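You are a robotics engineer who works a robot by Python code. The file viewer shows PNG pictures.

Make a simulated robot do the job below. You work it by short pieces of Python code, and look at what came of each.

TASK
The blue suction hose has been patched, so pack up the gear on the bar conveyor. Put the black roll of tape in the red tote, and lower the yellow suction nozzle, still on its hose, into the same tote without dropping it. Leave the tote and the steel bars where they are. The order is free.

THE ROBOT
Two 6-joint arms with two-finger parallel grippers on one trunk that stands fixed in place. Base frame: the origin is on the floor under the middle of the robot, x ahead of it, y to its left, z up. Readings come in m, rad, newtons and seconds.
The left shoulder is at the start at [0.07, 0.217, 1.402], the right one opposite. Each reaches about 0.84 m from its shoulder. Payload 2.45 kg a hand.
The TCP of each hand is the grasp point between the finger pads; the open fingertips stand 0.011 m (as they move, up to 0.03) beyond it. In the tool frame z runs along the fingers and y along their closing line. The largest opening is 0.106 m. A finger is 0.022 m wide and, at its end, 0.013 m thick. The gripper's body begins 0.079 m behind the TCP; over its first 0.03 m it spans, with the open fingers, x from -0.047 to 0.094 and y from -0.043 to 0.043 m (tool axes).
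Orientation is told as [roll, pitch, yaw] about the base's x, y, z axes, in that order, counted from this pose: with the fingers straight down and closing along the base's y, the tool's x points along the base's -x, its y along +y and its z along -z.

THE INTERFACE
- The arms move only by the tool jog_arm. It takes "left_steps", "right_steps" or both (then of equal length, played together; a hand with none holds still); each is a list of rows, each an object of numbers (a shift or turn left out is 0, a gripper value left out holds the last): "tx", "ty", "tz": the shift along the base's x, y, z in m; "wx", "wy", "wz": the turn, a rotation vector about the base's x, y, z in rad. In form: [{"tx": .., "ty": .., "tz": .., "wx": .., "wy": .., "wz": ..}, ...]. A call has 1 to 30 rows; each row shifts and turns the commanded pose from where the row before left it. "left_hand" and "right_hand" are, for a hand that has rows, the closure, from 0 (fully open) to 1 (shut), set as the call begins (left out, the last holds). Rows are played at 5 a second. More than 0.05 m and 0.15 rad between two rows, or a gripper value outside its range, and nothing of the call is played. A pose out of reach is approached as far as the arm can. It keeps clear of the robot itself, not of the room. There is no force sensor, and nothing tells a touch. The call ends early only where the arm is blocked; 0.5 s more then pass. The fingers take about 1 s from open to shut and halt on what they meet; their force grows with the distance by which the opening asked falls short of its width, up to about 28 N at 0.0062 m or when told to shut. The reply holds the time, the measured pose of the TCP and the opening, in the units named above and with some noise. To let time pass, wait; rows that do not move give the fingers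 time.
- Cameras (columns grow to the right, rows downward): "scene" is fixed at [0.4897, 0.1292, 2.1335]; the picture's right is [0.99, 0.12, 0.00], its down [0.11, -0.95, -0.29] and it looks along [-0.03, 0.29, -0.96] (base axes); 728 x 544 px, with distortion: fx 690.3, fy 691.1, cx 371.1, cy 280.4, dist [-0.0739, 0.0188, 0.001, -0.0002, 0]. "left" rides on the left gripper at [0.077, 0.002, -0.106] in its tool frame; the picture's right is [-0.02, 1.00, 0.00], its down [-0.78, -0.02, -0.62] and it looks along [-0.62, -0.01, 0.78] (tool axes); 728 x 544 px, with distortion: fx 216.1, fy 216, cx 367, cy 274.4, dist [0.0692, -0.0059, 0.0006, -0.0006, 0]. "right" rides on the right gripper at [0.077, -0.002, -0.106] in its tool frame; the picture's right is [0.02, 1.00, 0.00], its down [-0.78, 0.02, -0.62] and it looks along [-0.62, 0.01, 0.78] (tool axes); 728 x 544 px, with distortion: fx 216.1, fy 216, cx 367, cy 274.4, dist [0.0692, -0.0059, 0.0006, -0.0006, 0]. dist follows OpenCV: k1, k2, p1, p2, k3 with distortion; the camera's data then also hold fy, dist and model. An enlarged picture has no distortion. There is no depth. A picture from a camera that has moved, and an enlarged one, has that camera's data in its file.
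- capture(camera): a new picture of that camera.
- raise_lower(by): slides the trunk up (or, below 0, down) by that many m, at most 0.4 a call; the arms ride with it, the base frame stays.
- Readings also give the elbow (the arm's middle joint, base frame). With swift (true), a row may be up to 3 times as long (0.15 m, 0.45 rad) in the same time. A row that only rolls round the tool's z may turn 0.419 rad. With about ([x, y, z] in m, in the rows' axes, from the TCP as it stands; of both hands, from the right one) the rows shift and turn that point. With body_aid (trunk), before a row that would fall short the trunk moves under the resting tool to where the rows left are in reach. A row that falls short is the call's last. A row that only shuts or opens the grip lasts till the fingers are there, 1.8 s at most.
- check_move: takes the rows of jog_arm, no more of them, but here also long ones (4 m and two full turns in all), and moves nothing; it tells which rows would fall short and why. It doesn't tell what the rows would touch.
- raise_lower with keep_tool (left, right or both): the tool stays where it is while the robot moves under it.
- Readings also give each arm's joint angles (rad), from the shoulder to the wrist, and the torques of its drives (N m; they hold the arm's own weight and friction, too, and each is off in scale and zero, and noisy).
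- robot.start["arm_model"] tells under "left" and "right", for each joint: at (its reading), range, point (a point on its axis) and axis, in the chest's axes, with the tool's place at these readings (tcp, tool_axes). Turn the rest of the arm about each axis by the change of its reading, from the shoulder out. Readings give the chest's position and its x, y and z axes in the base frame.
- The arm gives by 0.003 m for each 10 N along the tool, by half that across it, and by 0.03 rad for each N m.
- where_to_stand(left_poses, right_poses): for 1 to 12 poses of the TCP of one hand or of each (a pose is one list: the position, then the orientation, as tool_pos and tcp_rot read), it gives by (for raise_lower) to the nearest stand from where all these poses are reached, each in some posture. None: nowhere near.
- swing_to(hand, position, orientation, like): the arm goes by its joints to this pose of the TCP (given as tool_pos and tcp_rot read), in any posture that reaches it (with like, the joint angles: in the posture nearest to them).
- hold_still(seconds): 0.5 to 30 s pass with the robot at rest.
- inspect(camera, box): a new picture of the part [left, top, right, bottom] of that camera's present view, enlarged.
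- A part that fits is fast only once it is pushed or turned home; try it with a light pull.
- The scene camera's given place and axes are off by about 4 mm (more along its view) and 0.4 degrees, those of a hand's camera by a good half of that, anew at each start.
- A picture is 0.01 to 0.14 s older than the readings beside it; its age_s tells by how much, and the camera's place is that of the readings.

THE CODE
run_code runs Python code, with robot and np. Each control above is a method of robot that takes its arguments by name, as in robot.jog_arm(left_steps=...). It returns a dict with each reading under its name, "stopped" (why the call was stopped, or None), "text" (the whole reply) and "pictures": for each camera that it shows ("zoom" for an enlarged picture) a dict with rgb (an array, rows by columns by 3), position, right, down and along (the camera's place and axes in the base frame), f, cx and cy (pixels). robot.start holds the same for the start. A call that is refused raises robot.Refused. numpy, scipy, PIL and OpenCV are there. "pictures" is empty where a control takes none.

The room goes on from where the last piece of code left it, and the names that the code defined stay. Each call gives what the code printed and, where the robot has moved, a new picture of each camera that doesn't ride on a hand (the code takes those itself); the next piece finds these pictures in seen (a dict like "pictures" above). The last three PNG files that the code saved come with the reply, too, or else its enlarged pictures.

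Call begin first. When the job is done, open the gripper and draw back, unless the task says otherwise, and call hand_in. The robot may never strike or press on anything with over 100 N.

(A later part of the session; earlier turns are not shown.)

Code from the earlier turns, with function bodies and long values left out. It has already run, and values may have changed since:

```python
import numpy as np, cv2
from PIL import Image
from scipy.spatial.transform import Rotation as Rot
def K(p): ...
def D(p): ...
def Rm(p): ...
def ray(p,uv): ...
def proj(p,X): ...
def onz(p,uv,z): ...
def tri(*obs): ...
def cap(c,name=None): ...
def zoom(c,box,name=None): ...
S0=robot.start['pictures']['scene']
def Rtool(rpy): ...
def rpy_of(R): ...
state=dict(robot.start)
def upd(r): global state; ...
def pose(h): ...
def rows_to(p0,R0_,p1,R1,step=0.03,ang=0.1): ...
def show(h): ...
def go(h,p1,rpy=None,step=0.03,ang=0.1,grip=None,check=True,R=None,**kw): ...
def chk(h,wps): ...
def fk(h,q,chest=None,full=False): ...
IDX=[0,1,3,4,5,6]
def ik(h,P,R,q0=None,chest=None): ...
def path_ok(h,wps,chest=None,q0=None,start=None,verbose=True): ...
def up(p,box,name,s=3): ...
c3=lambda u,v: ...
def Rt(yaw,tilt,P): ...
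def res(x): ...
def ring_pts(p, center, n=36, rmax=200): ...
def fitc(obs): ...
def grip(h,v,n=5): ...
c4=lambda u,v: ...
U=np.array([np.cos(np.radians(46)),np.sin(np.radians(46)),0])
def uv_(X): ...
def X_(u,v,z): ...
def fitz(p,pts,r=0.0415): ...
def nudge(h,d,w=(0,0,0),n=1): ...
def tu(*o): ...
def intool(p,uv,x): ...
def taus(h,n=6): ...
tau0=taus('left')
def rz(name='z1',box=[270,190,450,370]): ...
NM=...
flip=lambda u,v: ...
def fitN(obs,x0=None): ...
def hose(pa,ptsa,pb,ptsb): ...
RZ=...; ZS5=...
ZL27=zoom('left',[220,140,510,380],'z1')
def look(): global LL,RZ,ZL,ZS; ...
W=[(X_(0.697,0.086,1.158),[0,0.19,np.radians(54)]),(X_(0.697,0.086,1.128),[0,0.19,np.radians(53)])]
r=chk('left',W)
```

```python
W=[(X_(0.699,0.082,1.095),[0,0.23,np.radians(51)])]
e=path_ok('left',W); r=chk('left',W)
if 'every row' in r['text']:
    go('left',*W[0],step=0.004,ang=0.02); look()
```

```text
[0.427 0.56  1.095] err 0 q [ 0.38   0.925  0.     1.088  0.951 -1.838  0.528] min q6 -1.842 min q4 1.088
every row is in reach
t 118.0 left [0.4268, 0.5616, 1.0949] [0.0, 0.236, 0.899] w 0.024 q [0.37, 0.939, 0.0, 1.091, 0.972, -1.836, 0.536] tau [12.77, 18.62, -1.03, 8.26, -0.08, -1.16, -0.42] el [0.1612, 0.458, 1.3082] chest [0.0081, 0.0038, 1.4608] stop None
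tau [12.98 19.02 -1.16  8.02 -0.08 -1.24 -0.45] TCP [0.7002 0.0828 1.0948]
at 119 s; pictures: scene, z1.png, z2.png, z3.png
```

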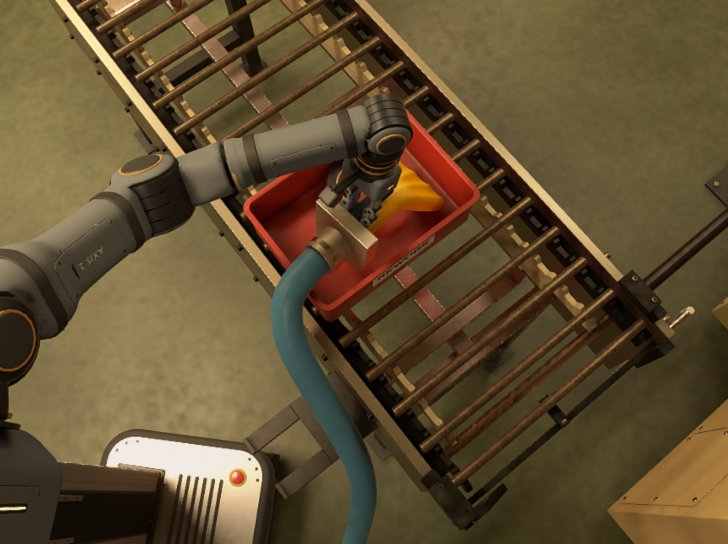

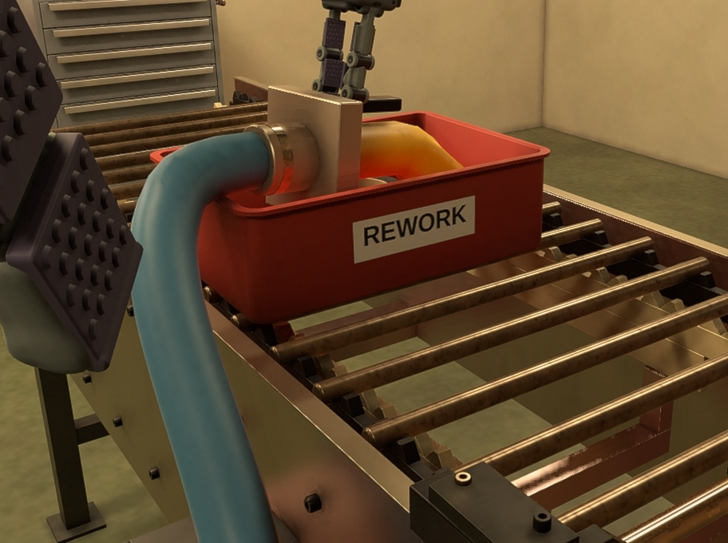

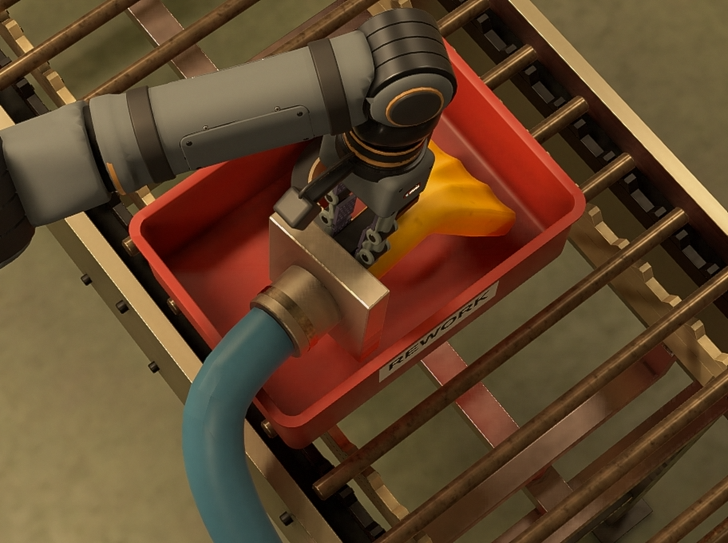

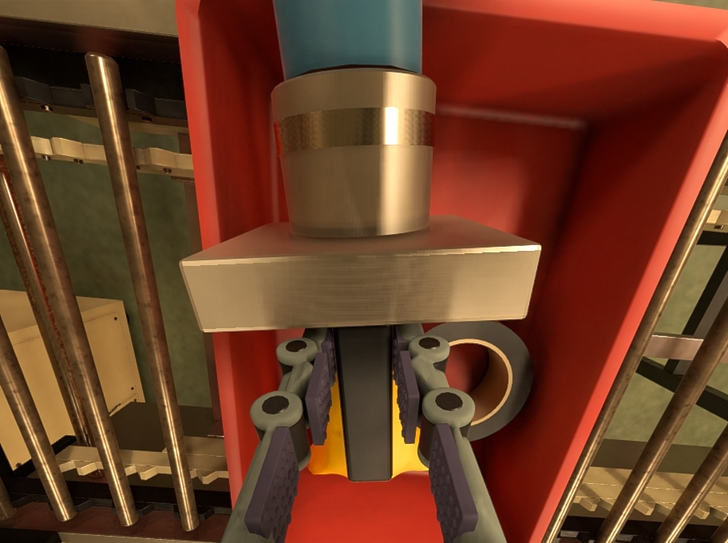

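```python
x=fitN([(ZL,'FR',(203,332)),(ZL,'FL',(527,318)),(ZL,'BR',(180,261)),(ZL,'BL',(541,246)),(ZL,'HR',(349,481)),(ZL,'HL',(392,480)),(ZL,'BLb',(452,214)),(ZL,'BRb',(262,226)),(RZ,'BL',flip(268,87)),(RZ,'BR',flip(340,103))])
R=Rot.from_euler('xyz',x[3:]).as_matrix()
print('MR px',proj(ZS,x[:3]+R@np.array(NM['MR'])))
print('scene MR',uv_(onz(ZS,(513,222),0.96)))
print('tape',[uv_(onz(ZL,a,0.965)) for a in [(513,372),(535,372),(478,339),(470,426)]])
print('right wall rim inner',[uv_(onz(ZL,a,1.024)) for a in [(203,20),(222,200),(238,400)]])
```

```text
origin [0.6806 0.0797 1.0948] rpy deg [-2.   7.7 52.2] res 0.002
{'FL': [0.674, 0.139, 1.093], 'FR': [0.687, 0.02, 1.097], 'BL': [0.65, 0.137, 1.096], 'BR': [0.663, 0.018, 1.1], 'HL': [0.768, 0.101, 1.081], 'HR': [0.77, 0.078, 1.082], 'ML': [0.85, 0.156, 0.968], 'MR': [0.868, 0.035, 0.972], 'BRb': [0.648, 0.012, 0.981], 'FRb': [0.672, 0.014, 0.978], 'BLb': [0.634, 0.131, 0.977], 'FLb': [0.658, 0.134, 0.974], 'FE': [0.601, 0.069, 1.045]}
TCP in nozzle frame [0.0197 0.0008 0.0027]
MR px [[531.62853806 218.83639555]]
scene MR [0.856  0.0471 0.96  ]
tape [array([0.7453, 0.2064, 0.965 ]), array([0.7439, 0.2245, 0.965 ]), array([0.7196, 0.1714, 0.965 ]), array([0.7997, 0.1818, 0.965 ])]
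right wall rim inner [array([0.5731, 0.0023, 1.024 ]), array([0.6402, 0.0029, 1.024 ]), array([7.562e-01, 6.000e-04, 1.024e+00])]
at 119 s; pictures: none, as the robot has not moved
```

```python
W=[(X_(0.722,0.082,1.090),[0,0.23,np.radians(49.5)]),(X_(0.726,0.081,1.074),[0,0.25,np.radians(49)])]
e=path_ok('left',W); r=chk('left',W)
if 'every row' in r['text']:
    go('left',*W[0],step=0.003,ang=0.02); go('left',*W[1],step=0.003,ang=0.02); look()
```

```text
[0.443 0.576 1.09 ] err 0 q [ 0.545  0.853  0.     0.893  0.785 -1.834  0.384] min q6 -1.842 min q4 0.893
[0.446 0.579 1.074] err 0 q [ 0.622  0.809  0.     0.761  0.703 -1.803  0.312] min q6 -1.83 min q4 0.761
every row is in reach
t 121.0 left [0.4425, 0.5723, 1.0902] [-0.002, 0.237, 0.866] w 0.0243 q [0.52, 0.866, 0.0, 0.92, 0.819, -1.838, 0.401] tau [17.01, 20.92, -1.19, 9.44, -0.84, -0.3, -0.64] el [0.1937, 0.4406, 1.3091] chest [0.0069, 0.0017, 1.4611] stop None
t 122.6 left [0.4444, 0.5764, 1.0794] [0.004, 0.252, 0.858] w 0.0249 q [0.623, 0.817, 0.0, 0.761, 0.709, -1.812, 0.309] tau [15.27, 18.25, -1.19, 8.24, -1.24, 1.56, -0.64] el [0.2147, 0.4324, 1.3124] chest [0.0044, -0.0034, 1.4612] stop None
tau [15.05 18.51 -1.06  8.88 -1.17  1.74 -0.64] TCP [0.7236 0.0806 1.0793]
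at 124 s; pictures: scene, z1.png, z2.png, z3.png
```

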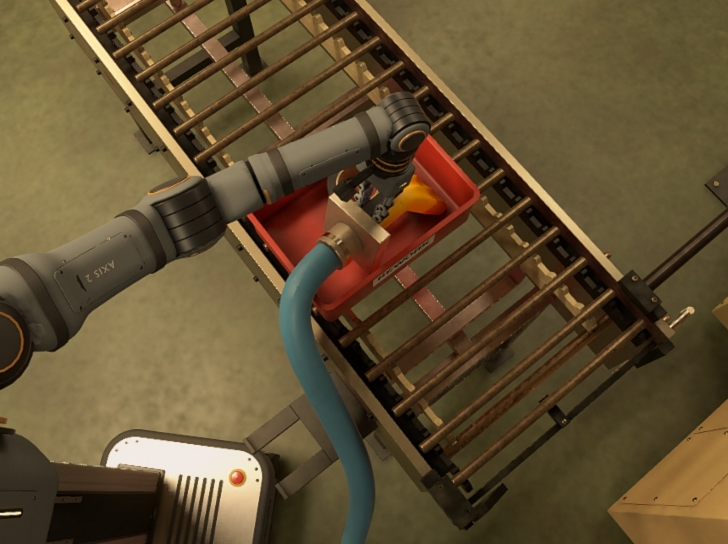

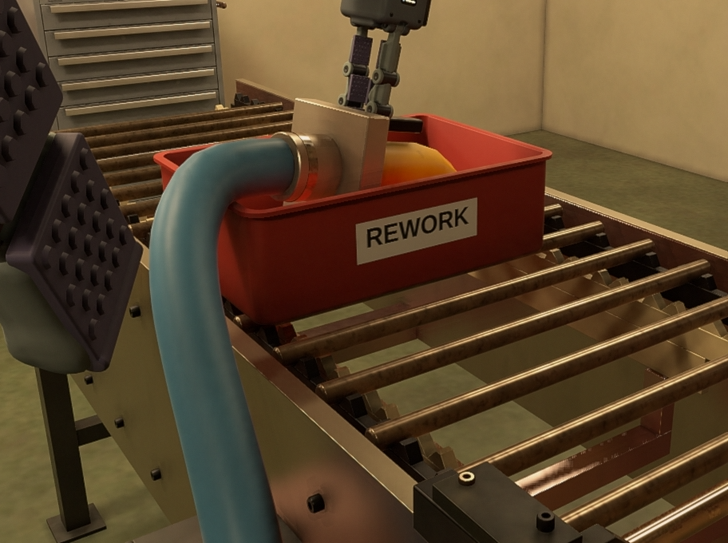

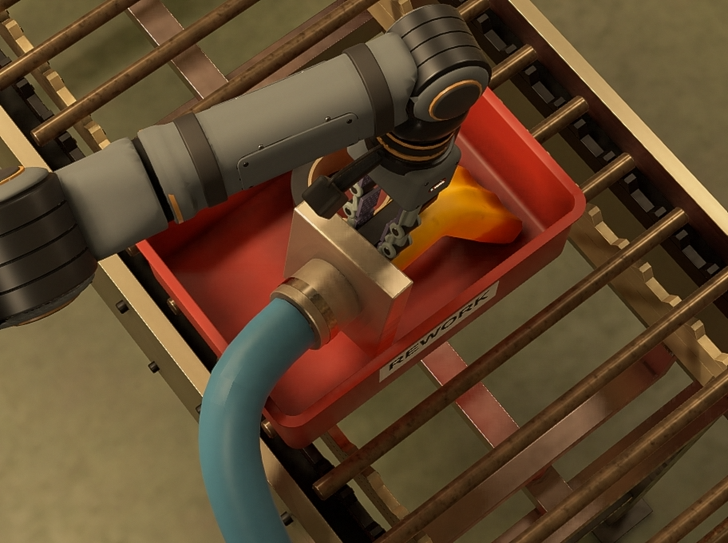

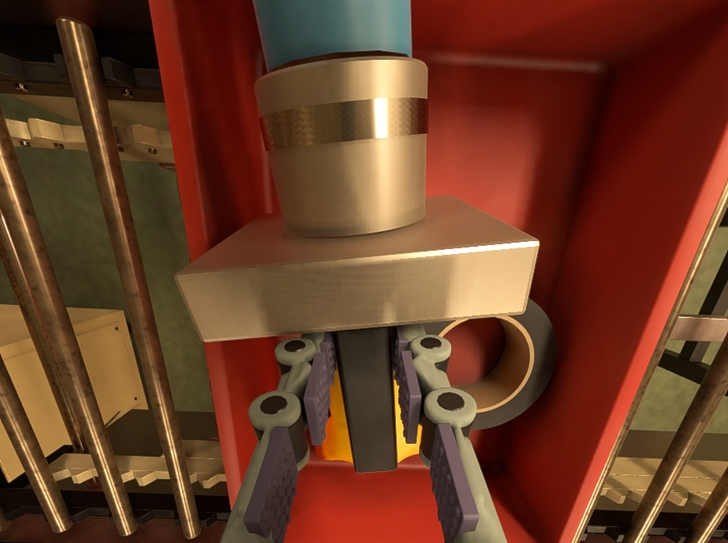

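```python
x=fitN([(ZL,'FR',(204,343)),(ZL,'FL',(526,313)),(ZL,'BR',(176,277)),(ZL,'BL',(539,241)),(ZL,'HR',(356,473)),(ZL,'HL',(397,469)),(ZL,'BLb',(448,195)),(ZL,'BRb',(268,212)),(RZ,'BL',flip(295,97)),(RZ,'BR',flip(369,116))])
print('scene MR',uv_(onz(ZS,(521,230),0.93)))
nudge('left',[0,0,0.004],n=2); show('left'); print(taus('left',2))
```

```text
origin [0.7051 0.0768 1.079 ] rpy deg [ 0.2 13.5 53.1] res 0.0022
{'FL': [0.698, 0.136, 1.079], 'FR': [0.712, 0.017, 1.079], 'BL': [0.674, 0.133, 1.085], 'BR': [0.689, 0.014, 1.084], 'HL': [0.79, 0.099, 1.057], 'HR': [0.793, 0.076, 1.057], 'ML': [0.86, 0.158, 0.937], 'MR': [0.879, 0.037, 0.936], 'BRb': [0.661, 0.011, 0.968], 'FRb': [0.685, 0.014, 0.962], 'BLb': [0.646, 0.13, 0.968], 'FLb': [0.67, 0.133, 0.962], 'FE': [0.621, 0.066, 1.038]}
TCP in nozzle frame [0.0182 0.0015 0.0047]
scene MR [0.8673 0.0437 0.93  ]
t 124.3 left [0.4458, 0.5787, 1.0812] [0.003, 0.247, 0.86] w 0.0253 q [0.613, 0.822, 0.0, 0.78, 0.721, -1.813, 0.321] tau [16.58, 21.06, -1.15, 9.83, -1.06, 0.84, -0.69] el [0.2121, 0.4328, 1.3126] chest [0.0048, -0.0002, 1.4603] stop None
[16.35 21.   -1.18  9.8  -1.1   0.62 -0.68]
at 125 s; pictures: scene
```

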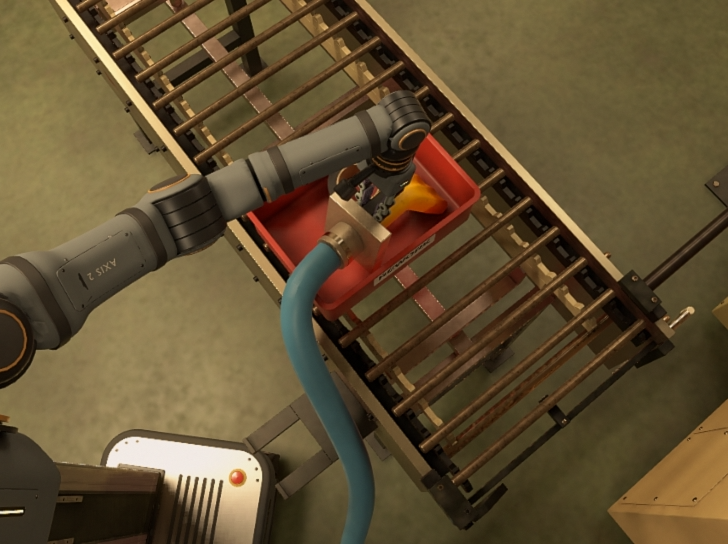

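```python
DATA=[([0.969,0,0,1.047,0.002,-2.014,0.002],[21.41,0.49,-1.08,9.3,-0.05,-0.06,0]),([1.068,0.223,0,0.81,0.112,-1.834,0.031],[21.66,3.26,-1.06,9.93,0.01,-0.11,0.02]),([0.904,0.581,0,1.0,0.365,-1.81,0.068],[18.11,7.54,-1.26,9.33,-0.11,0.09,0.02]),([0.674,0.962,0,1.04,0.7,-1.738,0.241],[13.27,14.83,-1.0,7.83,-0.05,0.09,0.07]),([0.983,0.653,0,0.787,0.314,-1.826,1.026],[18.15,8.46,-1.05,9.27,-0.06,-0.08,0.06]),([0.969,0.548,0,0.777,0.307,-1.796,1.995],[18.73,7.64,-1.13,9.54,0.01,0.06,0.02]),([0.119,0.935,0,0.927,0.972,-1.309,1.852],[8.96,18.19,-0.98,5.52,-0.01,-0.03,0.02]),([-0.003,1.093,0,1.127,1.129,-1.368,1.976],[8.57,19.19,-0.9,3.99,0.04,-0.11,-0.04]),([0.183,1.096,0,1.129,1.065,-1.538,1.984],[10.38,18.16,-1.11,4.84,-0.09,-0.1,-0.03]),([0.668,0.852,0,0.93,0.651,-1.756,1.326],[14.81,12.87,-1.08,8.19,-0.07,-0.11,0]),([0.77,0.642,0,0.983,0.461,-1.831,0.143],[17.01,10.65,-1.27,8.94,0.03,-0.04,0.04]),([0.627,0.517,0,1.208,0.431,-1.873,-0.953],[16.76,7.99,-1.31,9.11,-0.05,-0.12,-0.01]),([0.766,0.379,0,1.152,0.29,-1.932,-0.066],[18.56,6.38,-1.03,9.29,0,0.01,-0.01]),([0.923,0.166,0,0.801,0.101,-1.728,0.733],[21.31,2.65,-1.12,9.71,-0.05,-0.06,0.03])]
def jac(q):
    q=np.array(q,float); P,R,pts=fk('left',q,full=True); J=[];Z=[]
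    for i in IDX:
        d=q.copy(); d[i]+=1e-5; P2,R2,p2=fk('left',d,full=True)
        J.append(np.r_[(P2-P),Rot.from_matrix(R2@R.T).as_rotvec()]/1e-5); Z.append(np.array([p2[3][2]-pts[3][2],p2[5][2]-pts[5][2],P2[2]-P[2]])/1e-5)
    return np.array(J).T,np.c_[np.array(Z),np.eye(6)]
A=np.vstack([jac(q)[1] for q,t in DATA]); b=np.concatenate([np.array(t)[IDX] for q,t in DATA]); wt=np.tile([1/.6,1/.6,1/.35,1/.06,1/.06,1/.05],len(DATA))
gp=np.linalg.lstsq(A*wt[:,None],b*wt,rcond=None)[0]; print(gp.round(2),(A@gp-b).reshape(-1,6).std(0).round(2))
def wrench(q,t):
    J,Z=jac(q); w=np.linalg.solve(J.T,-(np.array(t)[IDX]-Z@gp)); return 'F on hand uvz',uv_(w[:3]).round(1),'M',uv_(w[3:]).round(2)
print('carry',wrench([0.956,0.176,0,0.934,0.11,-1.89,0.744],tau0+np.array([8.99,1.1,-0.08,5.29,0.06,-0.22,-0.08])))
print('over',wrench([0.3,1.108,0,1.292,1.175,-1.869,0.74],[15.74,23.16,-1.08,6.86,-0.22,-1.37,-0.52]))
print('rim',wrench([0.37,0.939,0,1.091,0.972,-1.836,0.536],[12.98,19.02,-1.16,8.02,-0.08,-1.24,-0.45]))
print('stall',wrench([0.623,0.817,0,0.761,0.709,-1.812,0.309],[15.05,18.51,-1.06,8.88,-1.17,1.74,-0.64]))
def wr(n=4):
    t=taus('left',n); print(wrench(state['left_joint angles'],t),'TCP',uv_(pose('left')[0]),np.degrees(state['left_tcp_rot']).round(1),state['left_gripper_width'])
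wr()
```

```text
[ 2.082e+01  2.588e+01  4.510e+00 -1.460e+00  7.100e-01  2.500e-01
 -2.000e-02 -7.000e-02  1.000e-02] [0.23 0.42 0.16 0.04 0.05 0.03]
carry ('F on hand uvz', array([  2.1,  -1.7, -16.7]), 'M', array([0.22, 0.26, 0.06]))
over ('F on hand uvz', array([ -0.4,  -4.2, -16.1]), 'M', array([-0.17, -0.17,  0.58]))
rim ('F on hand uvz', array([ 7.8, -4. , -8.4]), 'M', array([0.25, 1.31, 0.39]))
stall ('F on hand uvz', array([-8. , -5.4,  0.3]), 'M', array([0.47, 0.65, 0.55]))
('F on hand uvz', array([-2.8, -6.7, -7.4]), 'M', array([0.49, 1.03, 0.58])) TCP [0.726  0.0815 1.0812] [ 0.2 14.2 49.3] 0.0253
at 127 s; pictures: scene
```

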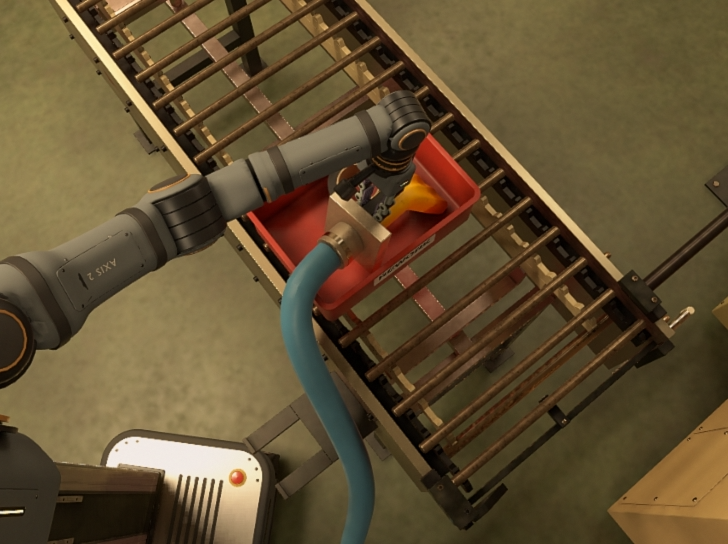

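```python
def W6(n=3):
    t=taus('left',n); J,Z=jac(state['left_joint angles']); return np.linalg.solve(J.T,-(np.array(t)[IDX]-Z@gp))
for i in range(5):
    w=W6(); print(i,'F',uv_(w[:3]).round(1),'M',uv_(w[3:]).round(2),'TCP',uv_(pose('left')[0]),np.degrees(state['left_tcp_rot']).round(1),state['left_gripper_width'])
    d=np.clip(w[:3]*0.0003,-0.003,0.003); yaw=float(np.clip(w[5]*0.04,-0.025,0.025))
    nudge('left',d,(0,0,yaw),n=2)
wr(); look()
```

```text
0 F [-4.2 -6.6 -7.4] M [0.46 0.73 0.57] TCP [0.726  0.0815 1.0812] [ 0.2 14.2 49.3] 0.0253
1 F [-5.1 -1.5  0.9] M [ 0.05 -0.13  0.36] TCP [0.726  0.081  1.0811] [ 0.2 14.1 49.8] 0.0247
2 F [ 0.7 -1.1  0.9] M [-0.01  0.4   0.3 ] TCP [0.726 0.081 1.081] [ 0.5 13.8 50.5] 0.0247
3 F [-2.2 -0.9  2. ] M [-0.05 -0.38  0.27] TCP [0.726 0.081 1.081] [ 0.6 13.9 51. ] 0.0243
4 F [-4.3  0.8  1.3] M [-0.32 -1.44  0.34] TCP [0.7257 0.0808 1.0811] [ 0.7 13.9 51.5] 0.0243
('F on hand uvz', array([ 1.4, -0.2, -1.3]), 'M', array([-0.16, -0.48,  0.31])) TCP [0.7238 0.0791 1.0801] [ 0.5 13.8 52.4] 0.024
tau [13.14 14.39 -1.15  7.64  0.08 -1.18 -0.24] TCP [0.7238 0.0791 1.0801]
at 141 s; pictures: scene, z1.png, z2.png, z3.png
```

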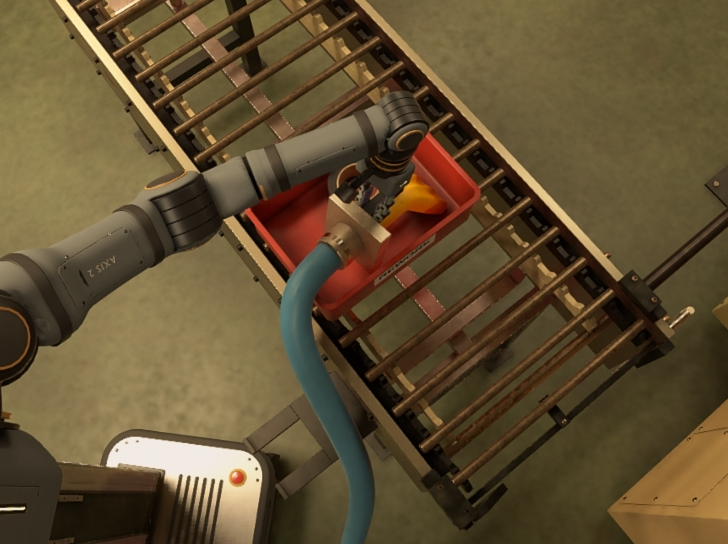

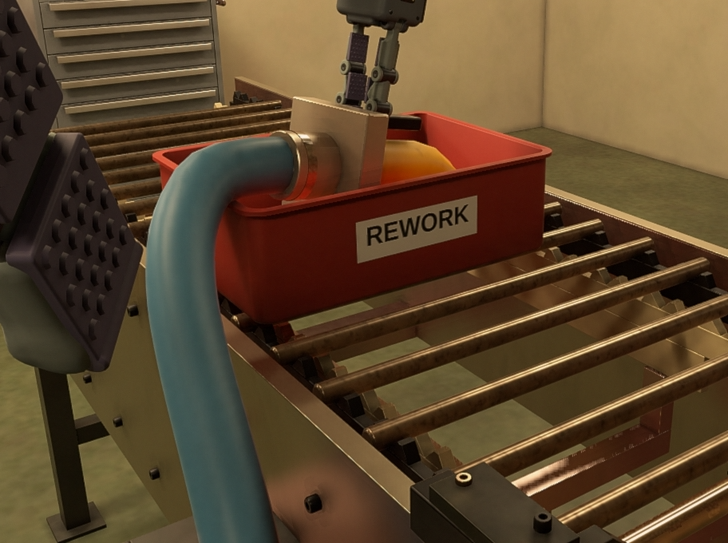

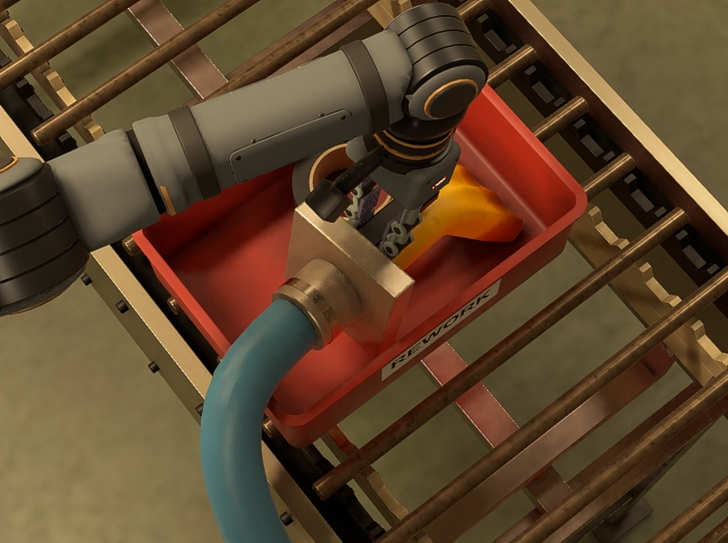

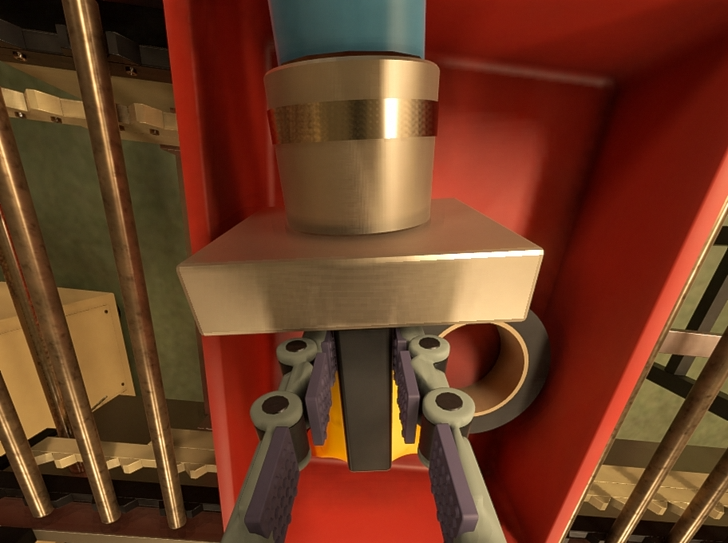

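```python
nudge('left',[0,0,-0.001],(0,0,0.02),n=2)
grip('left',0.80,5); La=cap('left')
grip('left',0.745,5); upd(robot.hold_still(seconds=1.0))
look()
```

```text
t 143.0 left [0.4458, 0.5754, 1.08] [0.008, 0.241, 0.926] w 0.0234 q [0.569, 0.836, 0.0, 0.836, 0.763, -1.812, 0.414] tau [12.14, 13.04, -1.1, 7.01, 0.09, -0.77, -0.03] el [0.2036, 0.4398, 1.3094] chest [0.0065, 0.0022, 1.4611] stop None
t 144.8 left [0.4456, 0.5756, 1.0754] [0.011, 0.229, 0.934] w 0.0274 q [0.552, 0.836, 0.0, 0.848, 0.771, -1.796, 0.431] tau [13.74, 13.12, -1.01, 7.36, 0.2, -0.13, 0.01] el [0.202, 0.4384, 1.3089] chest [0.0045, 0.0016, 1.4614] stop None
tau [13.52 13.03 -1.1   7.54  0.28 -0.12  0.02] TCP [0.7236 0.0792 1.0754]
at 147 s; pictures: scene, z1.png, z2.png, z3.png
```

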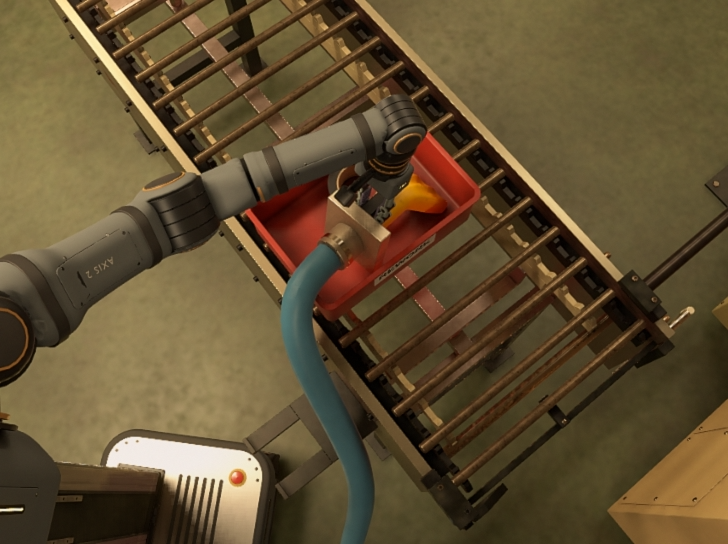

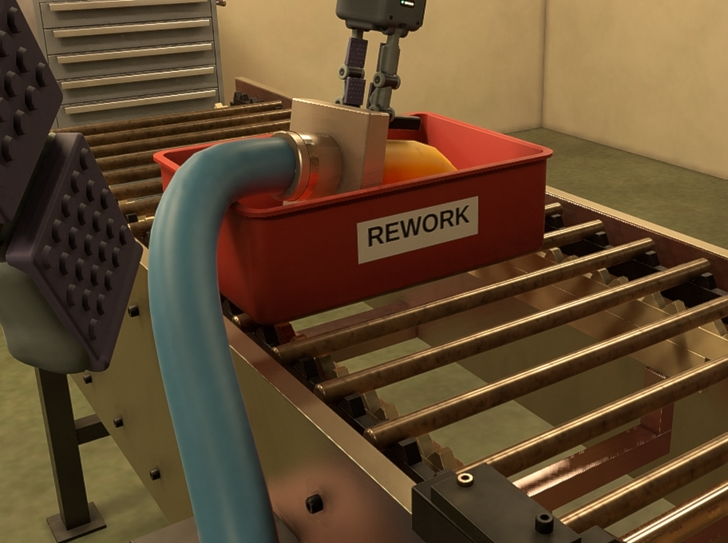

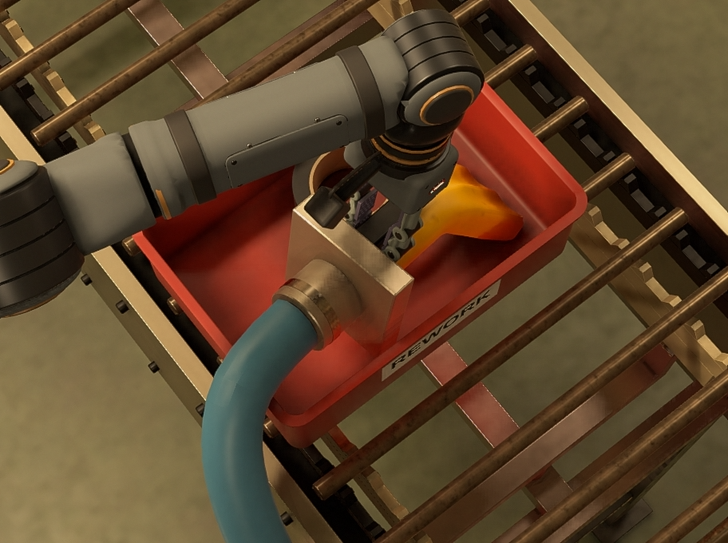

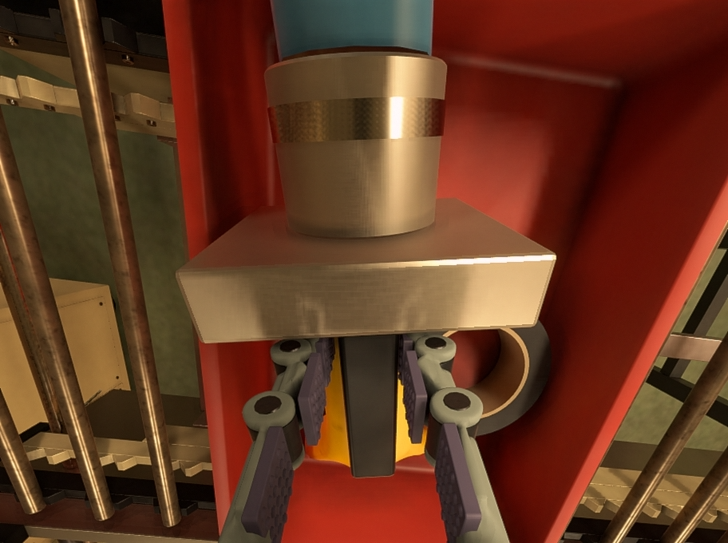

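```python
grip('left',0.5,5)
p,R=pose('left'); p1=p-0.06*R[:,2]+0.004*U
W=[(p1,R),(X_(0.79,0.02,1.19),[0,0,np.radians(50)])]
e=path_ok('left',W); r=chk('left',W)
if 'every row' in r['text']:
    go('left',p1,R=R,step=0.006); 
    look()
```

```text
t 148.4 left [0.446, 0.5749, 1.0771] [0.011, 0.231, 0.934] w 0.0532 q [0.56, 0.833, 0.0, 0.841, 0.763, -1.798, 0.428] tau [12.89, 14.48, -1.21, 7.89, 0.07, -0.33, 0.04] el [0.2015, 0.437, 1.3099] chest [0.0048, 0.0016, 1.4614] stop None
[0.457 0.588 1.136] err 0 q [ 0.743  0.837  0.     0.767  0.658 -1.904  0.381] min q6 -1.904 min q4 0.767
[0.534 0.582 1.19 ] err 0 q [ 0.911  0.737  0.     0.808  0.439 -1.832  0.371] min q6 -1.896 min q4 0.784
every row is in reach
t 151.3 left [0.4576, 0.5899, 1.1348] [0.011, 0.231, 0.934] w 0.0532 q [0.702, 0.859, 0.0, 0.813, 0.703, -1.911, 0.398] tau [14.39, 12.77, -1.03, 7.61, 0.01, -0.27, 0.0] el [0.2195, 0.4399, 1.3328] chest [0.005, 0.0017, 1.4614] stop None
tau [14.12 13.11 -1.17  7.86  0.05 -0.33  0.03] TCP [0.7424 0.0805 1.1345]
at 152 s; pictures: scene, z1.png, z2.png, z3.png
```

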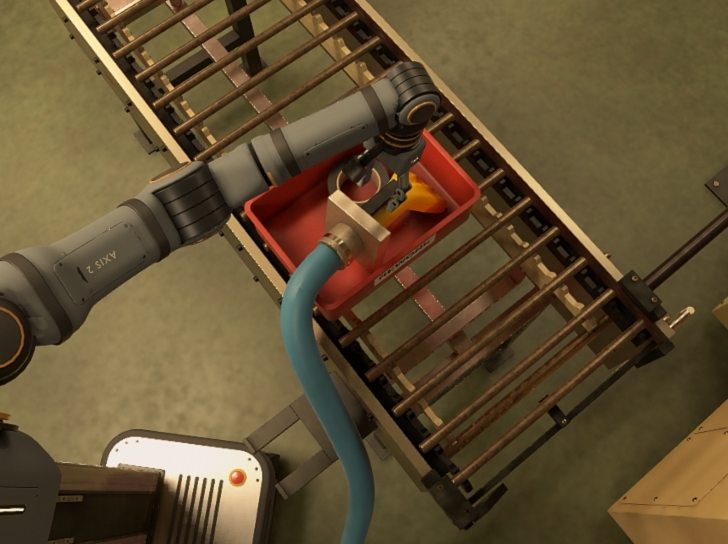

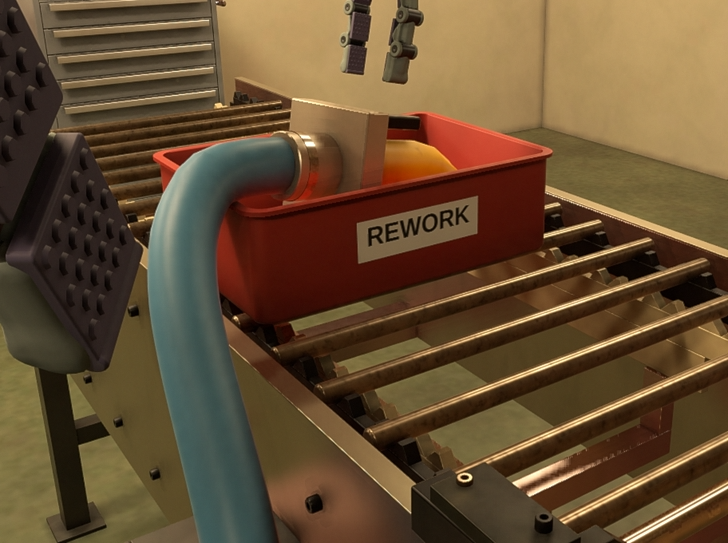

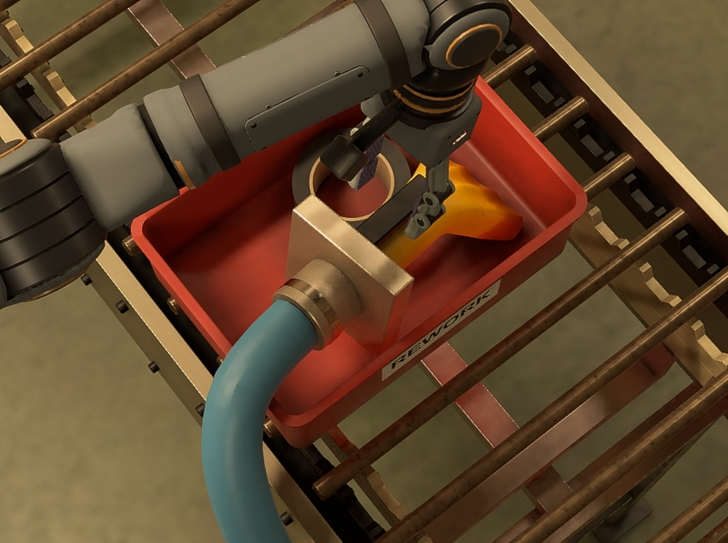

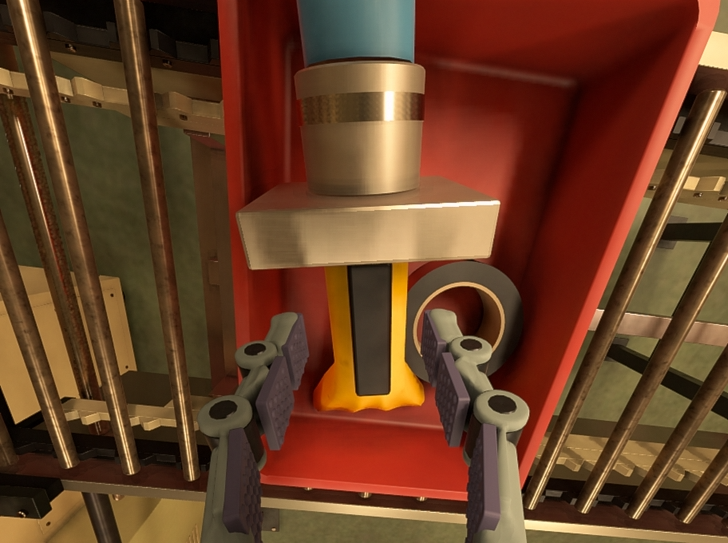

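```python
go('left',*W[1],step=0.02,grip=0.0)
W=[(X_(0.76,-0.12,1.19),[0,0,1.7]),(X_(0.72,-0.17,1.16),[0,0,np.radians(136)])]
e=path_ok('left',W); r=chk('left',W)
if 'every row' in r['text']:
    go('left',*W[0],step=0.025,ang=0.12); go('left',*W[1],step=0.025,ang=0.12)
ZA=zoom('scene',[230,90,500,370]); LA=zoom('left',[190,170,540,385])
upd(robot.hold_still(seconds=25))
ZB=zoom('scene',[230,90,500,370],'z1'); LB=zoom('left',[190,170,540,385]); Image.fromarray(LB['rgb'][::-1,::-1]).save('z2.png')
d=np.abs(cv2.GaussianBlur(ZA['rgb'].astype(float),(0,0),1)-cv2.GaussianBlur(ZB['rgb'].astype(float),(0,0),1)).max(2); print(d.max(),(d>20).sum())
SE=cap('scene')
Image.fromarray((0.5*S0['rgb']+0.5*SE['rgb']).astype(np.uint8)).resize((1456,1088),Image.LANCZOS).save('z3.png')
```

```text
t 153.8 left [0.5358, 0.5827, 1.1904] [-0.003, -0.003, 0.871] w 0.1059 q [0.878, 0.754, 0.0, 0.859, 0.475, -1.847, 0.386] tau [16.29, 10.42, -1.05, 9.18, -0.05, -0.01, 0.0] el [0.2578, 0.4187, 1.3451] chest [0.0065, 0.0014, 1.461] stop None
[0.614 0.463 1.19 ] err 0 q [ 1.043  0.458  0.     0.747  0.232 -1.829  1.357] min q6 -1.852 min q4 0.747
[0.622 0.4   1.16 ] err 0 q [ 0.94   0.352  0.     0.872  0.211 -1.836  2.142] min q6 -1.839 min q4 0.776
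every row is in reach
t 155.9 left [0.6117, 0.4599, 1.1886] [0.0, -0.002, 1.699] w 0.1059 q [0.986, 0.469, 0.0, 0.848, 0.264, -1.871, 1.379] tau [19.43, 6.24, -1.19, 8.99, 0.03, 0.01, -0.02] el [0.3073, 0.3536, 1.341] chest [0.0063, 0.0015, 1.461] stop None
t 158.2 left [0.6221, 0.4, 1.159] [0.0, -0.002, 2.371] w 0.1059 q [0.916, 0.361, 0.0, 0.916, 0.225, -1.855, 2.147] tau [20.51, 5.65, -1.06, 9.43, 0.03, 0.05, -0.03] el [0.3089, 0.3232, 1.316] chest [0.0062, -0.0001, 1.4618] stop None
107.35521452233968 6423
at 183 s; pictures: scene, z1.png, z2.png, z3.png
```

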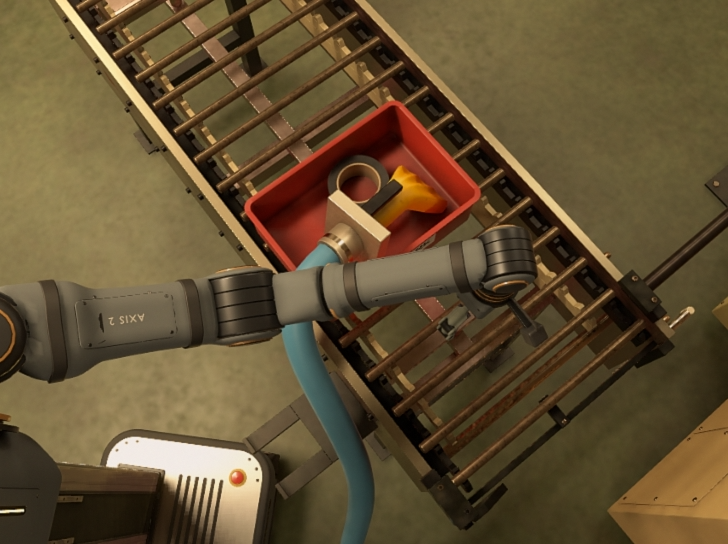

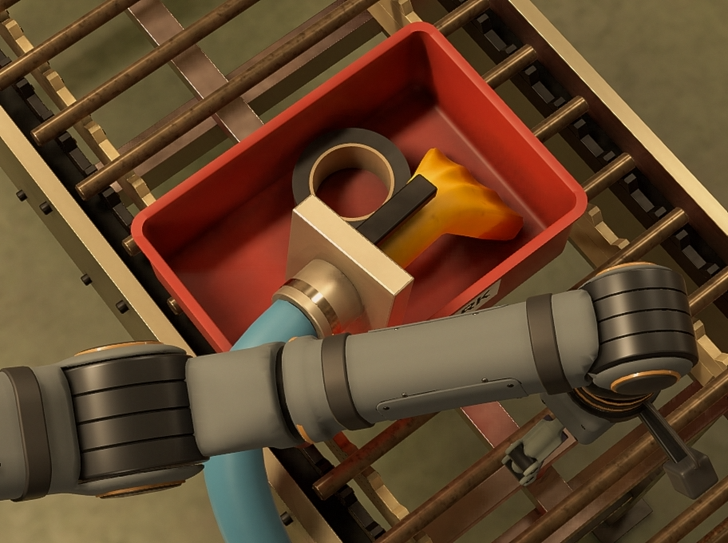

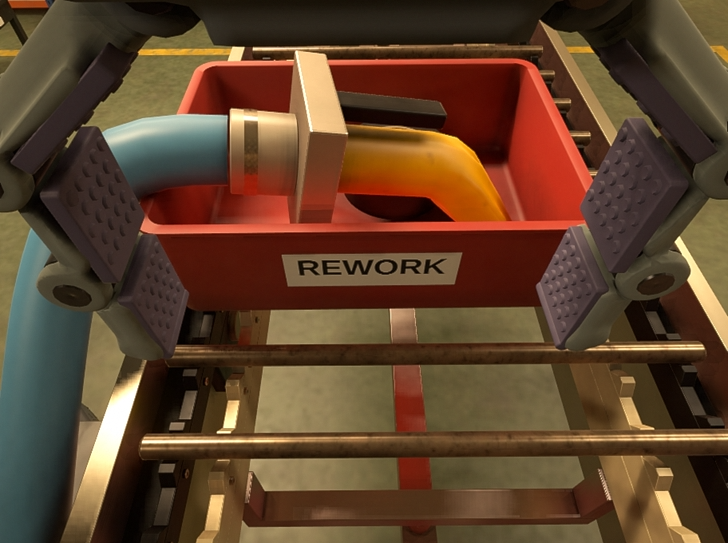

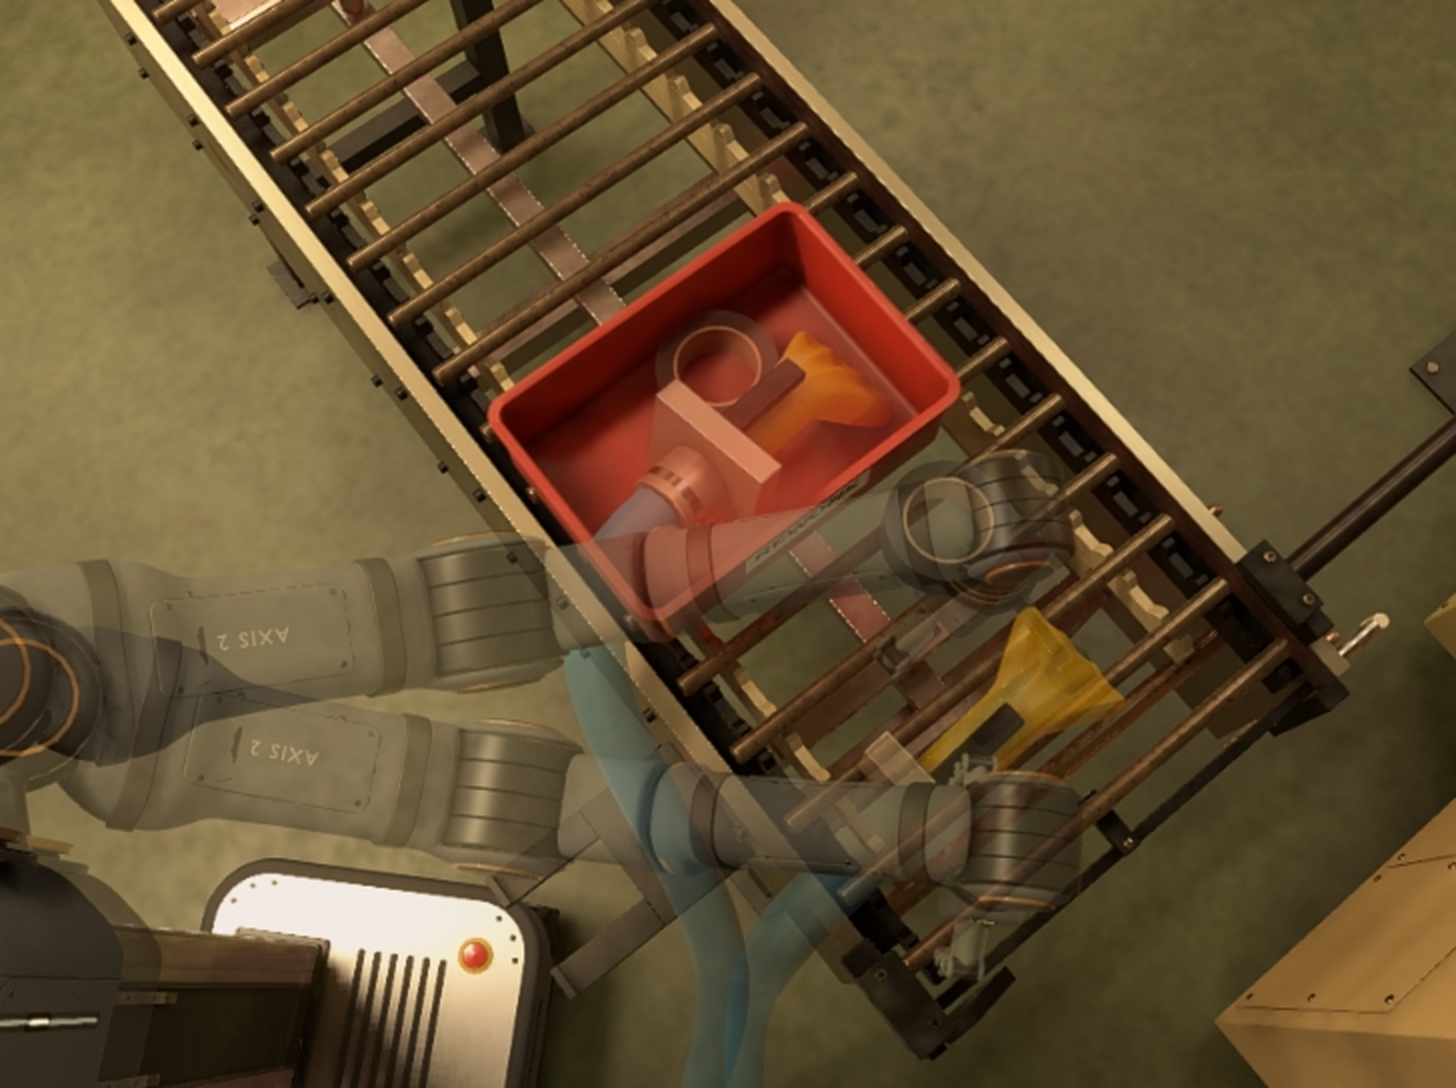

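```python
print('nozzle/tape region change over 25 s',d[20:270,130:590].max(),(d[20:260,130:590]>20).sum())
W=[([0.66,0.30,1.19],[0,0,1.0]),([0.67,0.20,1.20],[0,0,0.0])]
e=path_ok('left',W); r=chk('left',W)
if 'every row' in r['text']:
    go('left',*W[0],step=0.025,ang=0.13); go('left',*W[1],step=0.025,ang=0.13)
upd(robot.hold_still(seconds=15))
ZC=zoom('scene',[230,90,500,370],'z1')
g=lambda p,b:cv2.cvtColor(p['rgb'],cv2.COLOR_RGB2GRAY)[b[1]:b[3],b[0]:b[2]].astype(np.float32)
print('nozzle shift px since release',cv2.phaseCorrelate(g(ZA,(280,130,530,290)),g(ZC,(280,130,530,290))))
SE=cap('scene')
for b in [(236,185,276,225),(375,92,415,132),(455,172,490,212)]: print('tote corner shift px',np.round(cv2.phaseCorrelate(g(S0,b),g(SE,b))[0],2))
```

```text
nozzle/tape region change over 25 s 2.915795437375678 0
[0.66 0.3  1.19] err 0 q [ 1.081  0.151  0.     0.755  0.073 -1.84   0.886] min q6 -1.85 min q4 0.755
[0.67 0.2  1.2 ] err 0 q [ 1.125 -0.03   0.     0.713 -0.014 -1.838  0.023] min q6 -1.851 min q4 0.713
every row is in reach
t 186.6 left [0.6599, 0.3, 1.19] [0.005, 0.003, 1.001] w 0.1059 q [1.054, 0.155, 0.0, 0.813, 0.079, -1.873, 0.888] tau [21.78, 2.76, -1.23, 9.94, -0.01, -0.11, 0.01] el [0.3399, 0.2616, 1.3416] chest [0.0062, 0.001, 1.4615] stop None
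t 188.7 left [0.6695, 0.1989, 1.2007] [-0.001, 0.003, -0.004] w 0.1059 q [1.091, -0.031, 0.0, 0.792, -0.016, -1.881, 0.019] tau [22.56, -0.27, -1.12, 9.97, -0.06, -0.14, 0.03] el [0.3483, 0.2074, 1.3535] chest [0.0068, -0.0016, 1.4617] stop None
nozzle shift px since release ((0.0008636394383643164, 0.0006905152031180251), 1.0084923903703689)
tote corner shift px [ 0.35 -0.01]
tote corner shift px [ 0.02 -0.26]
tote corner shift px [ 0.52 -0.36]
at 204 s; pictures: scene, z1.png
```

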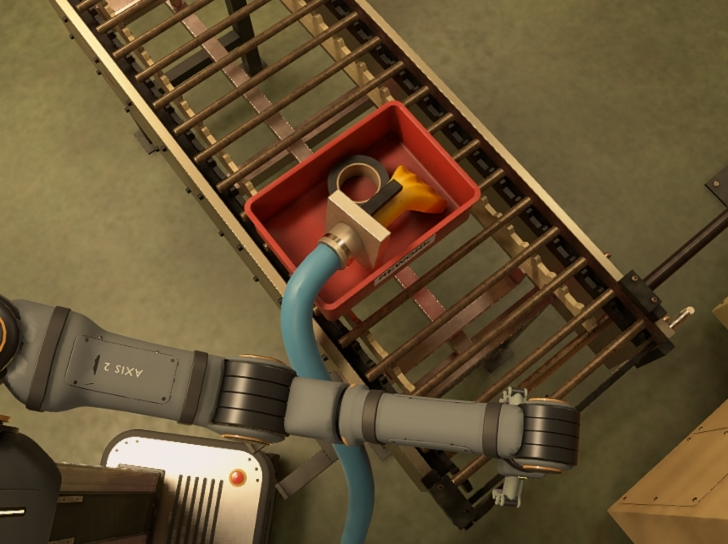

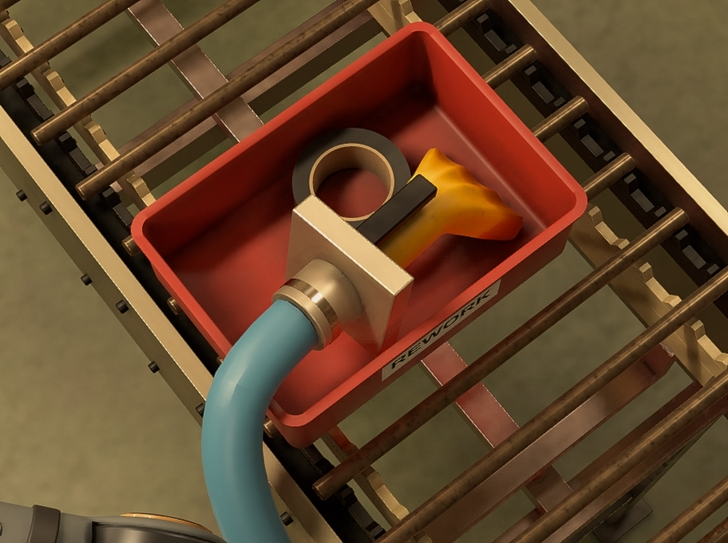

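Request:
hand_in()

```text
Handed in.
```

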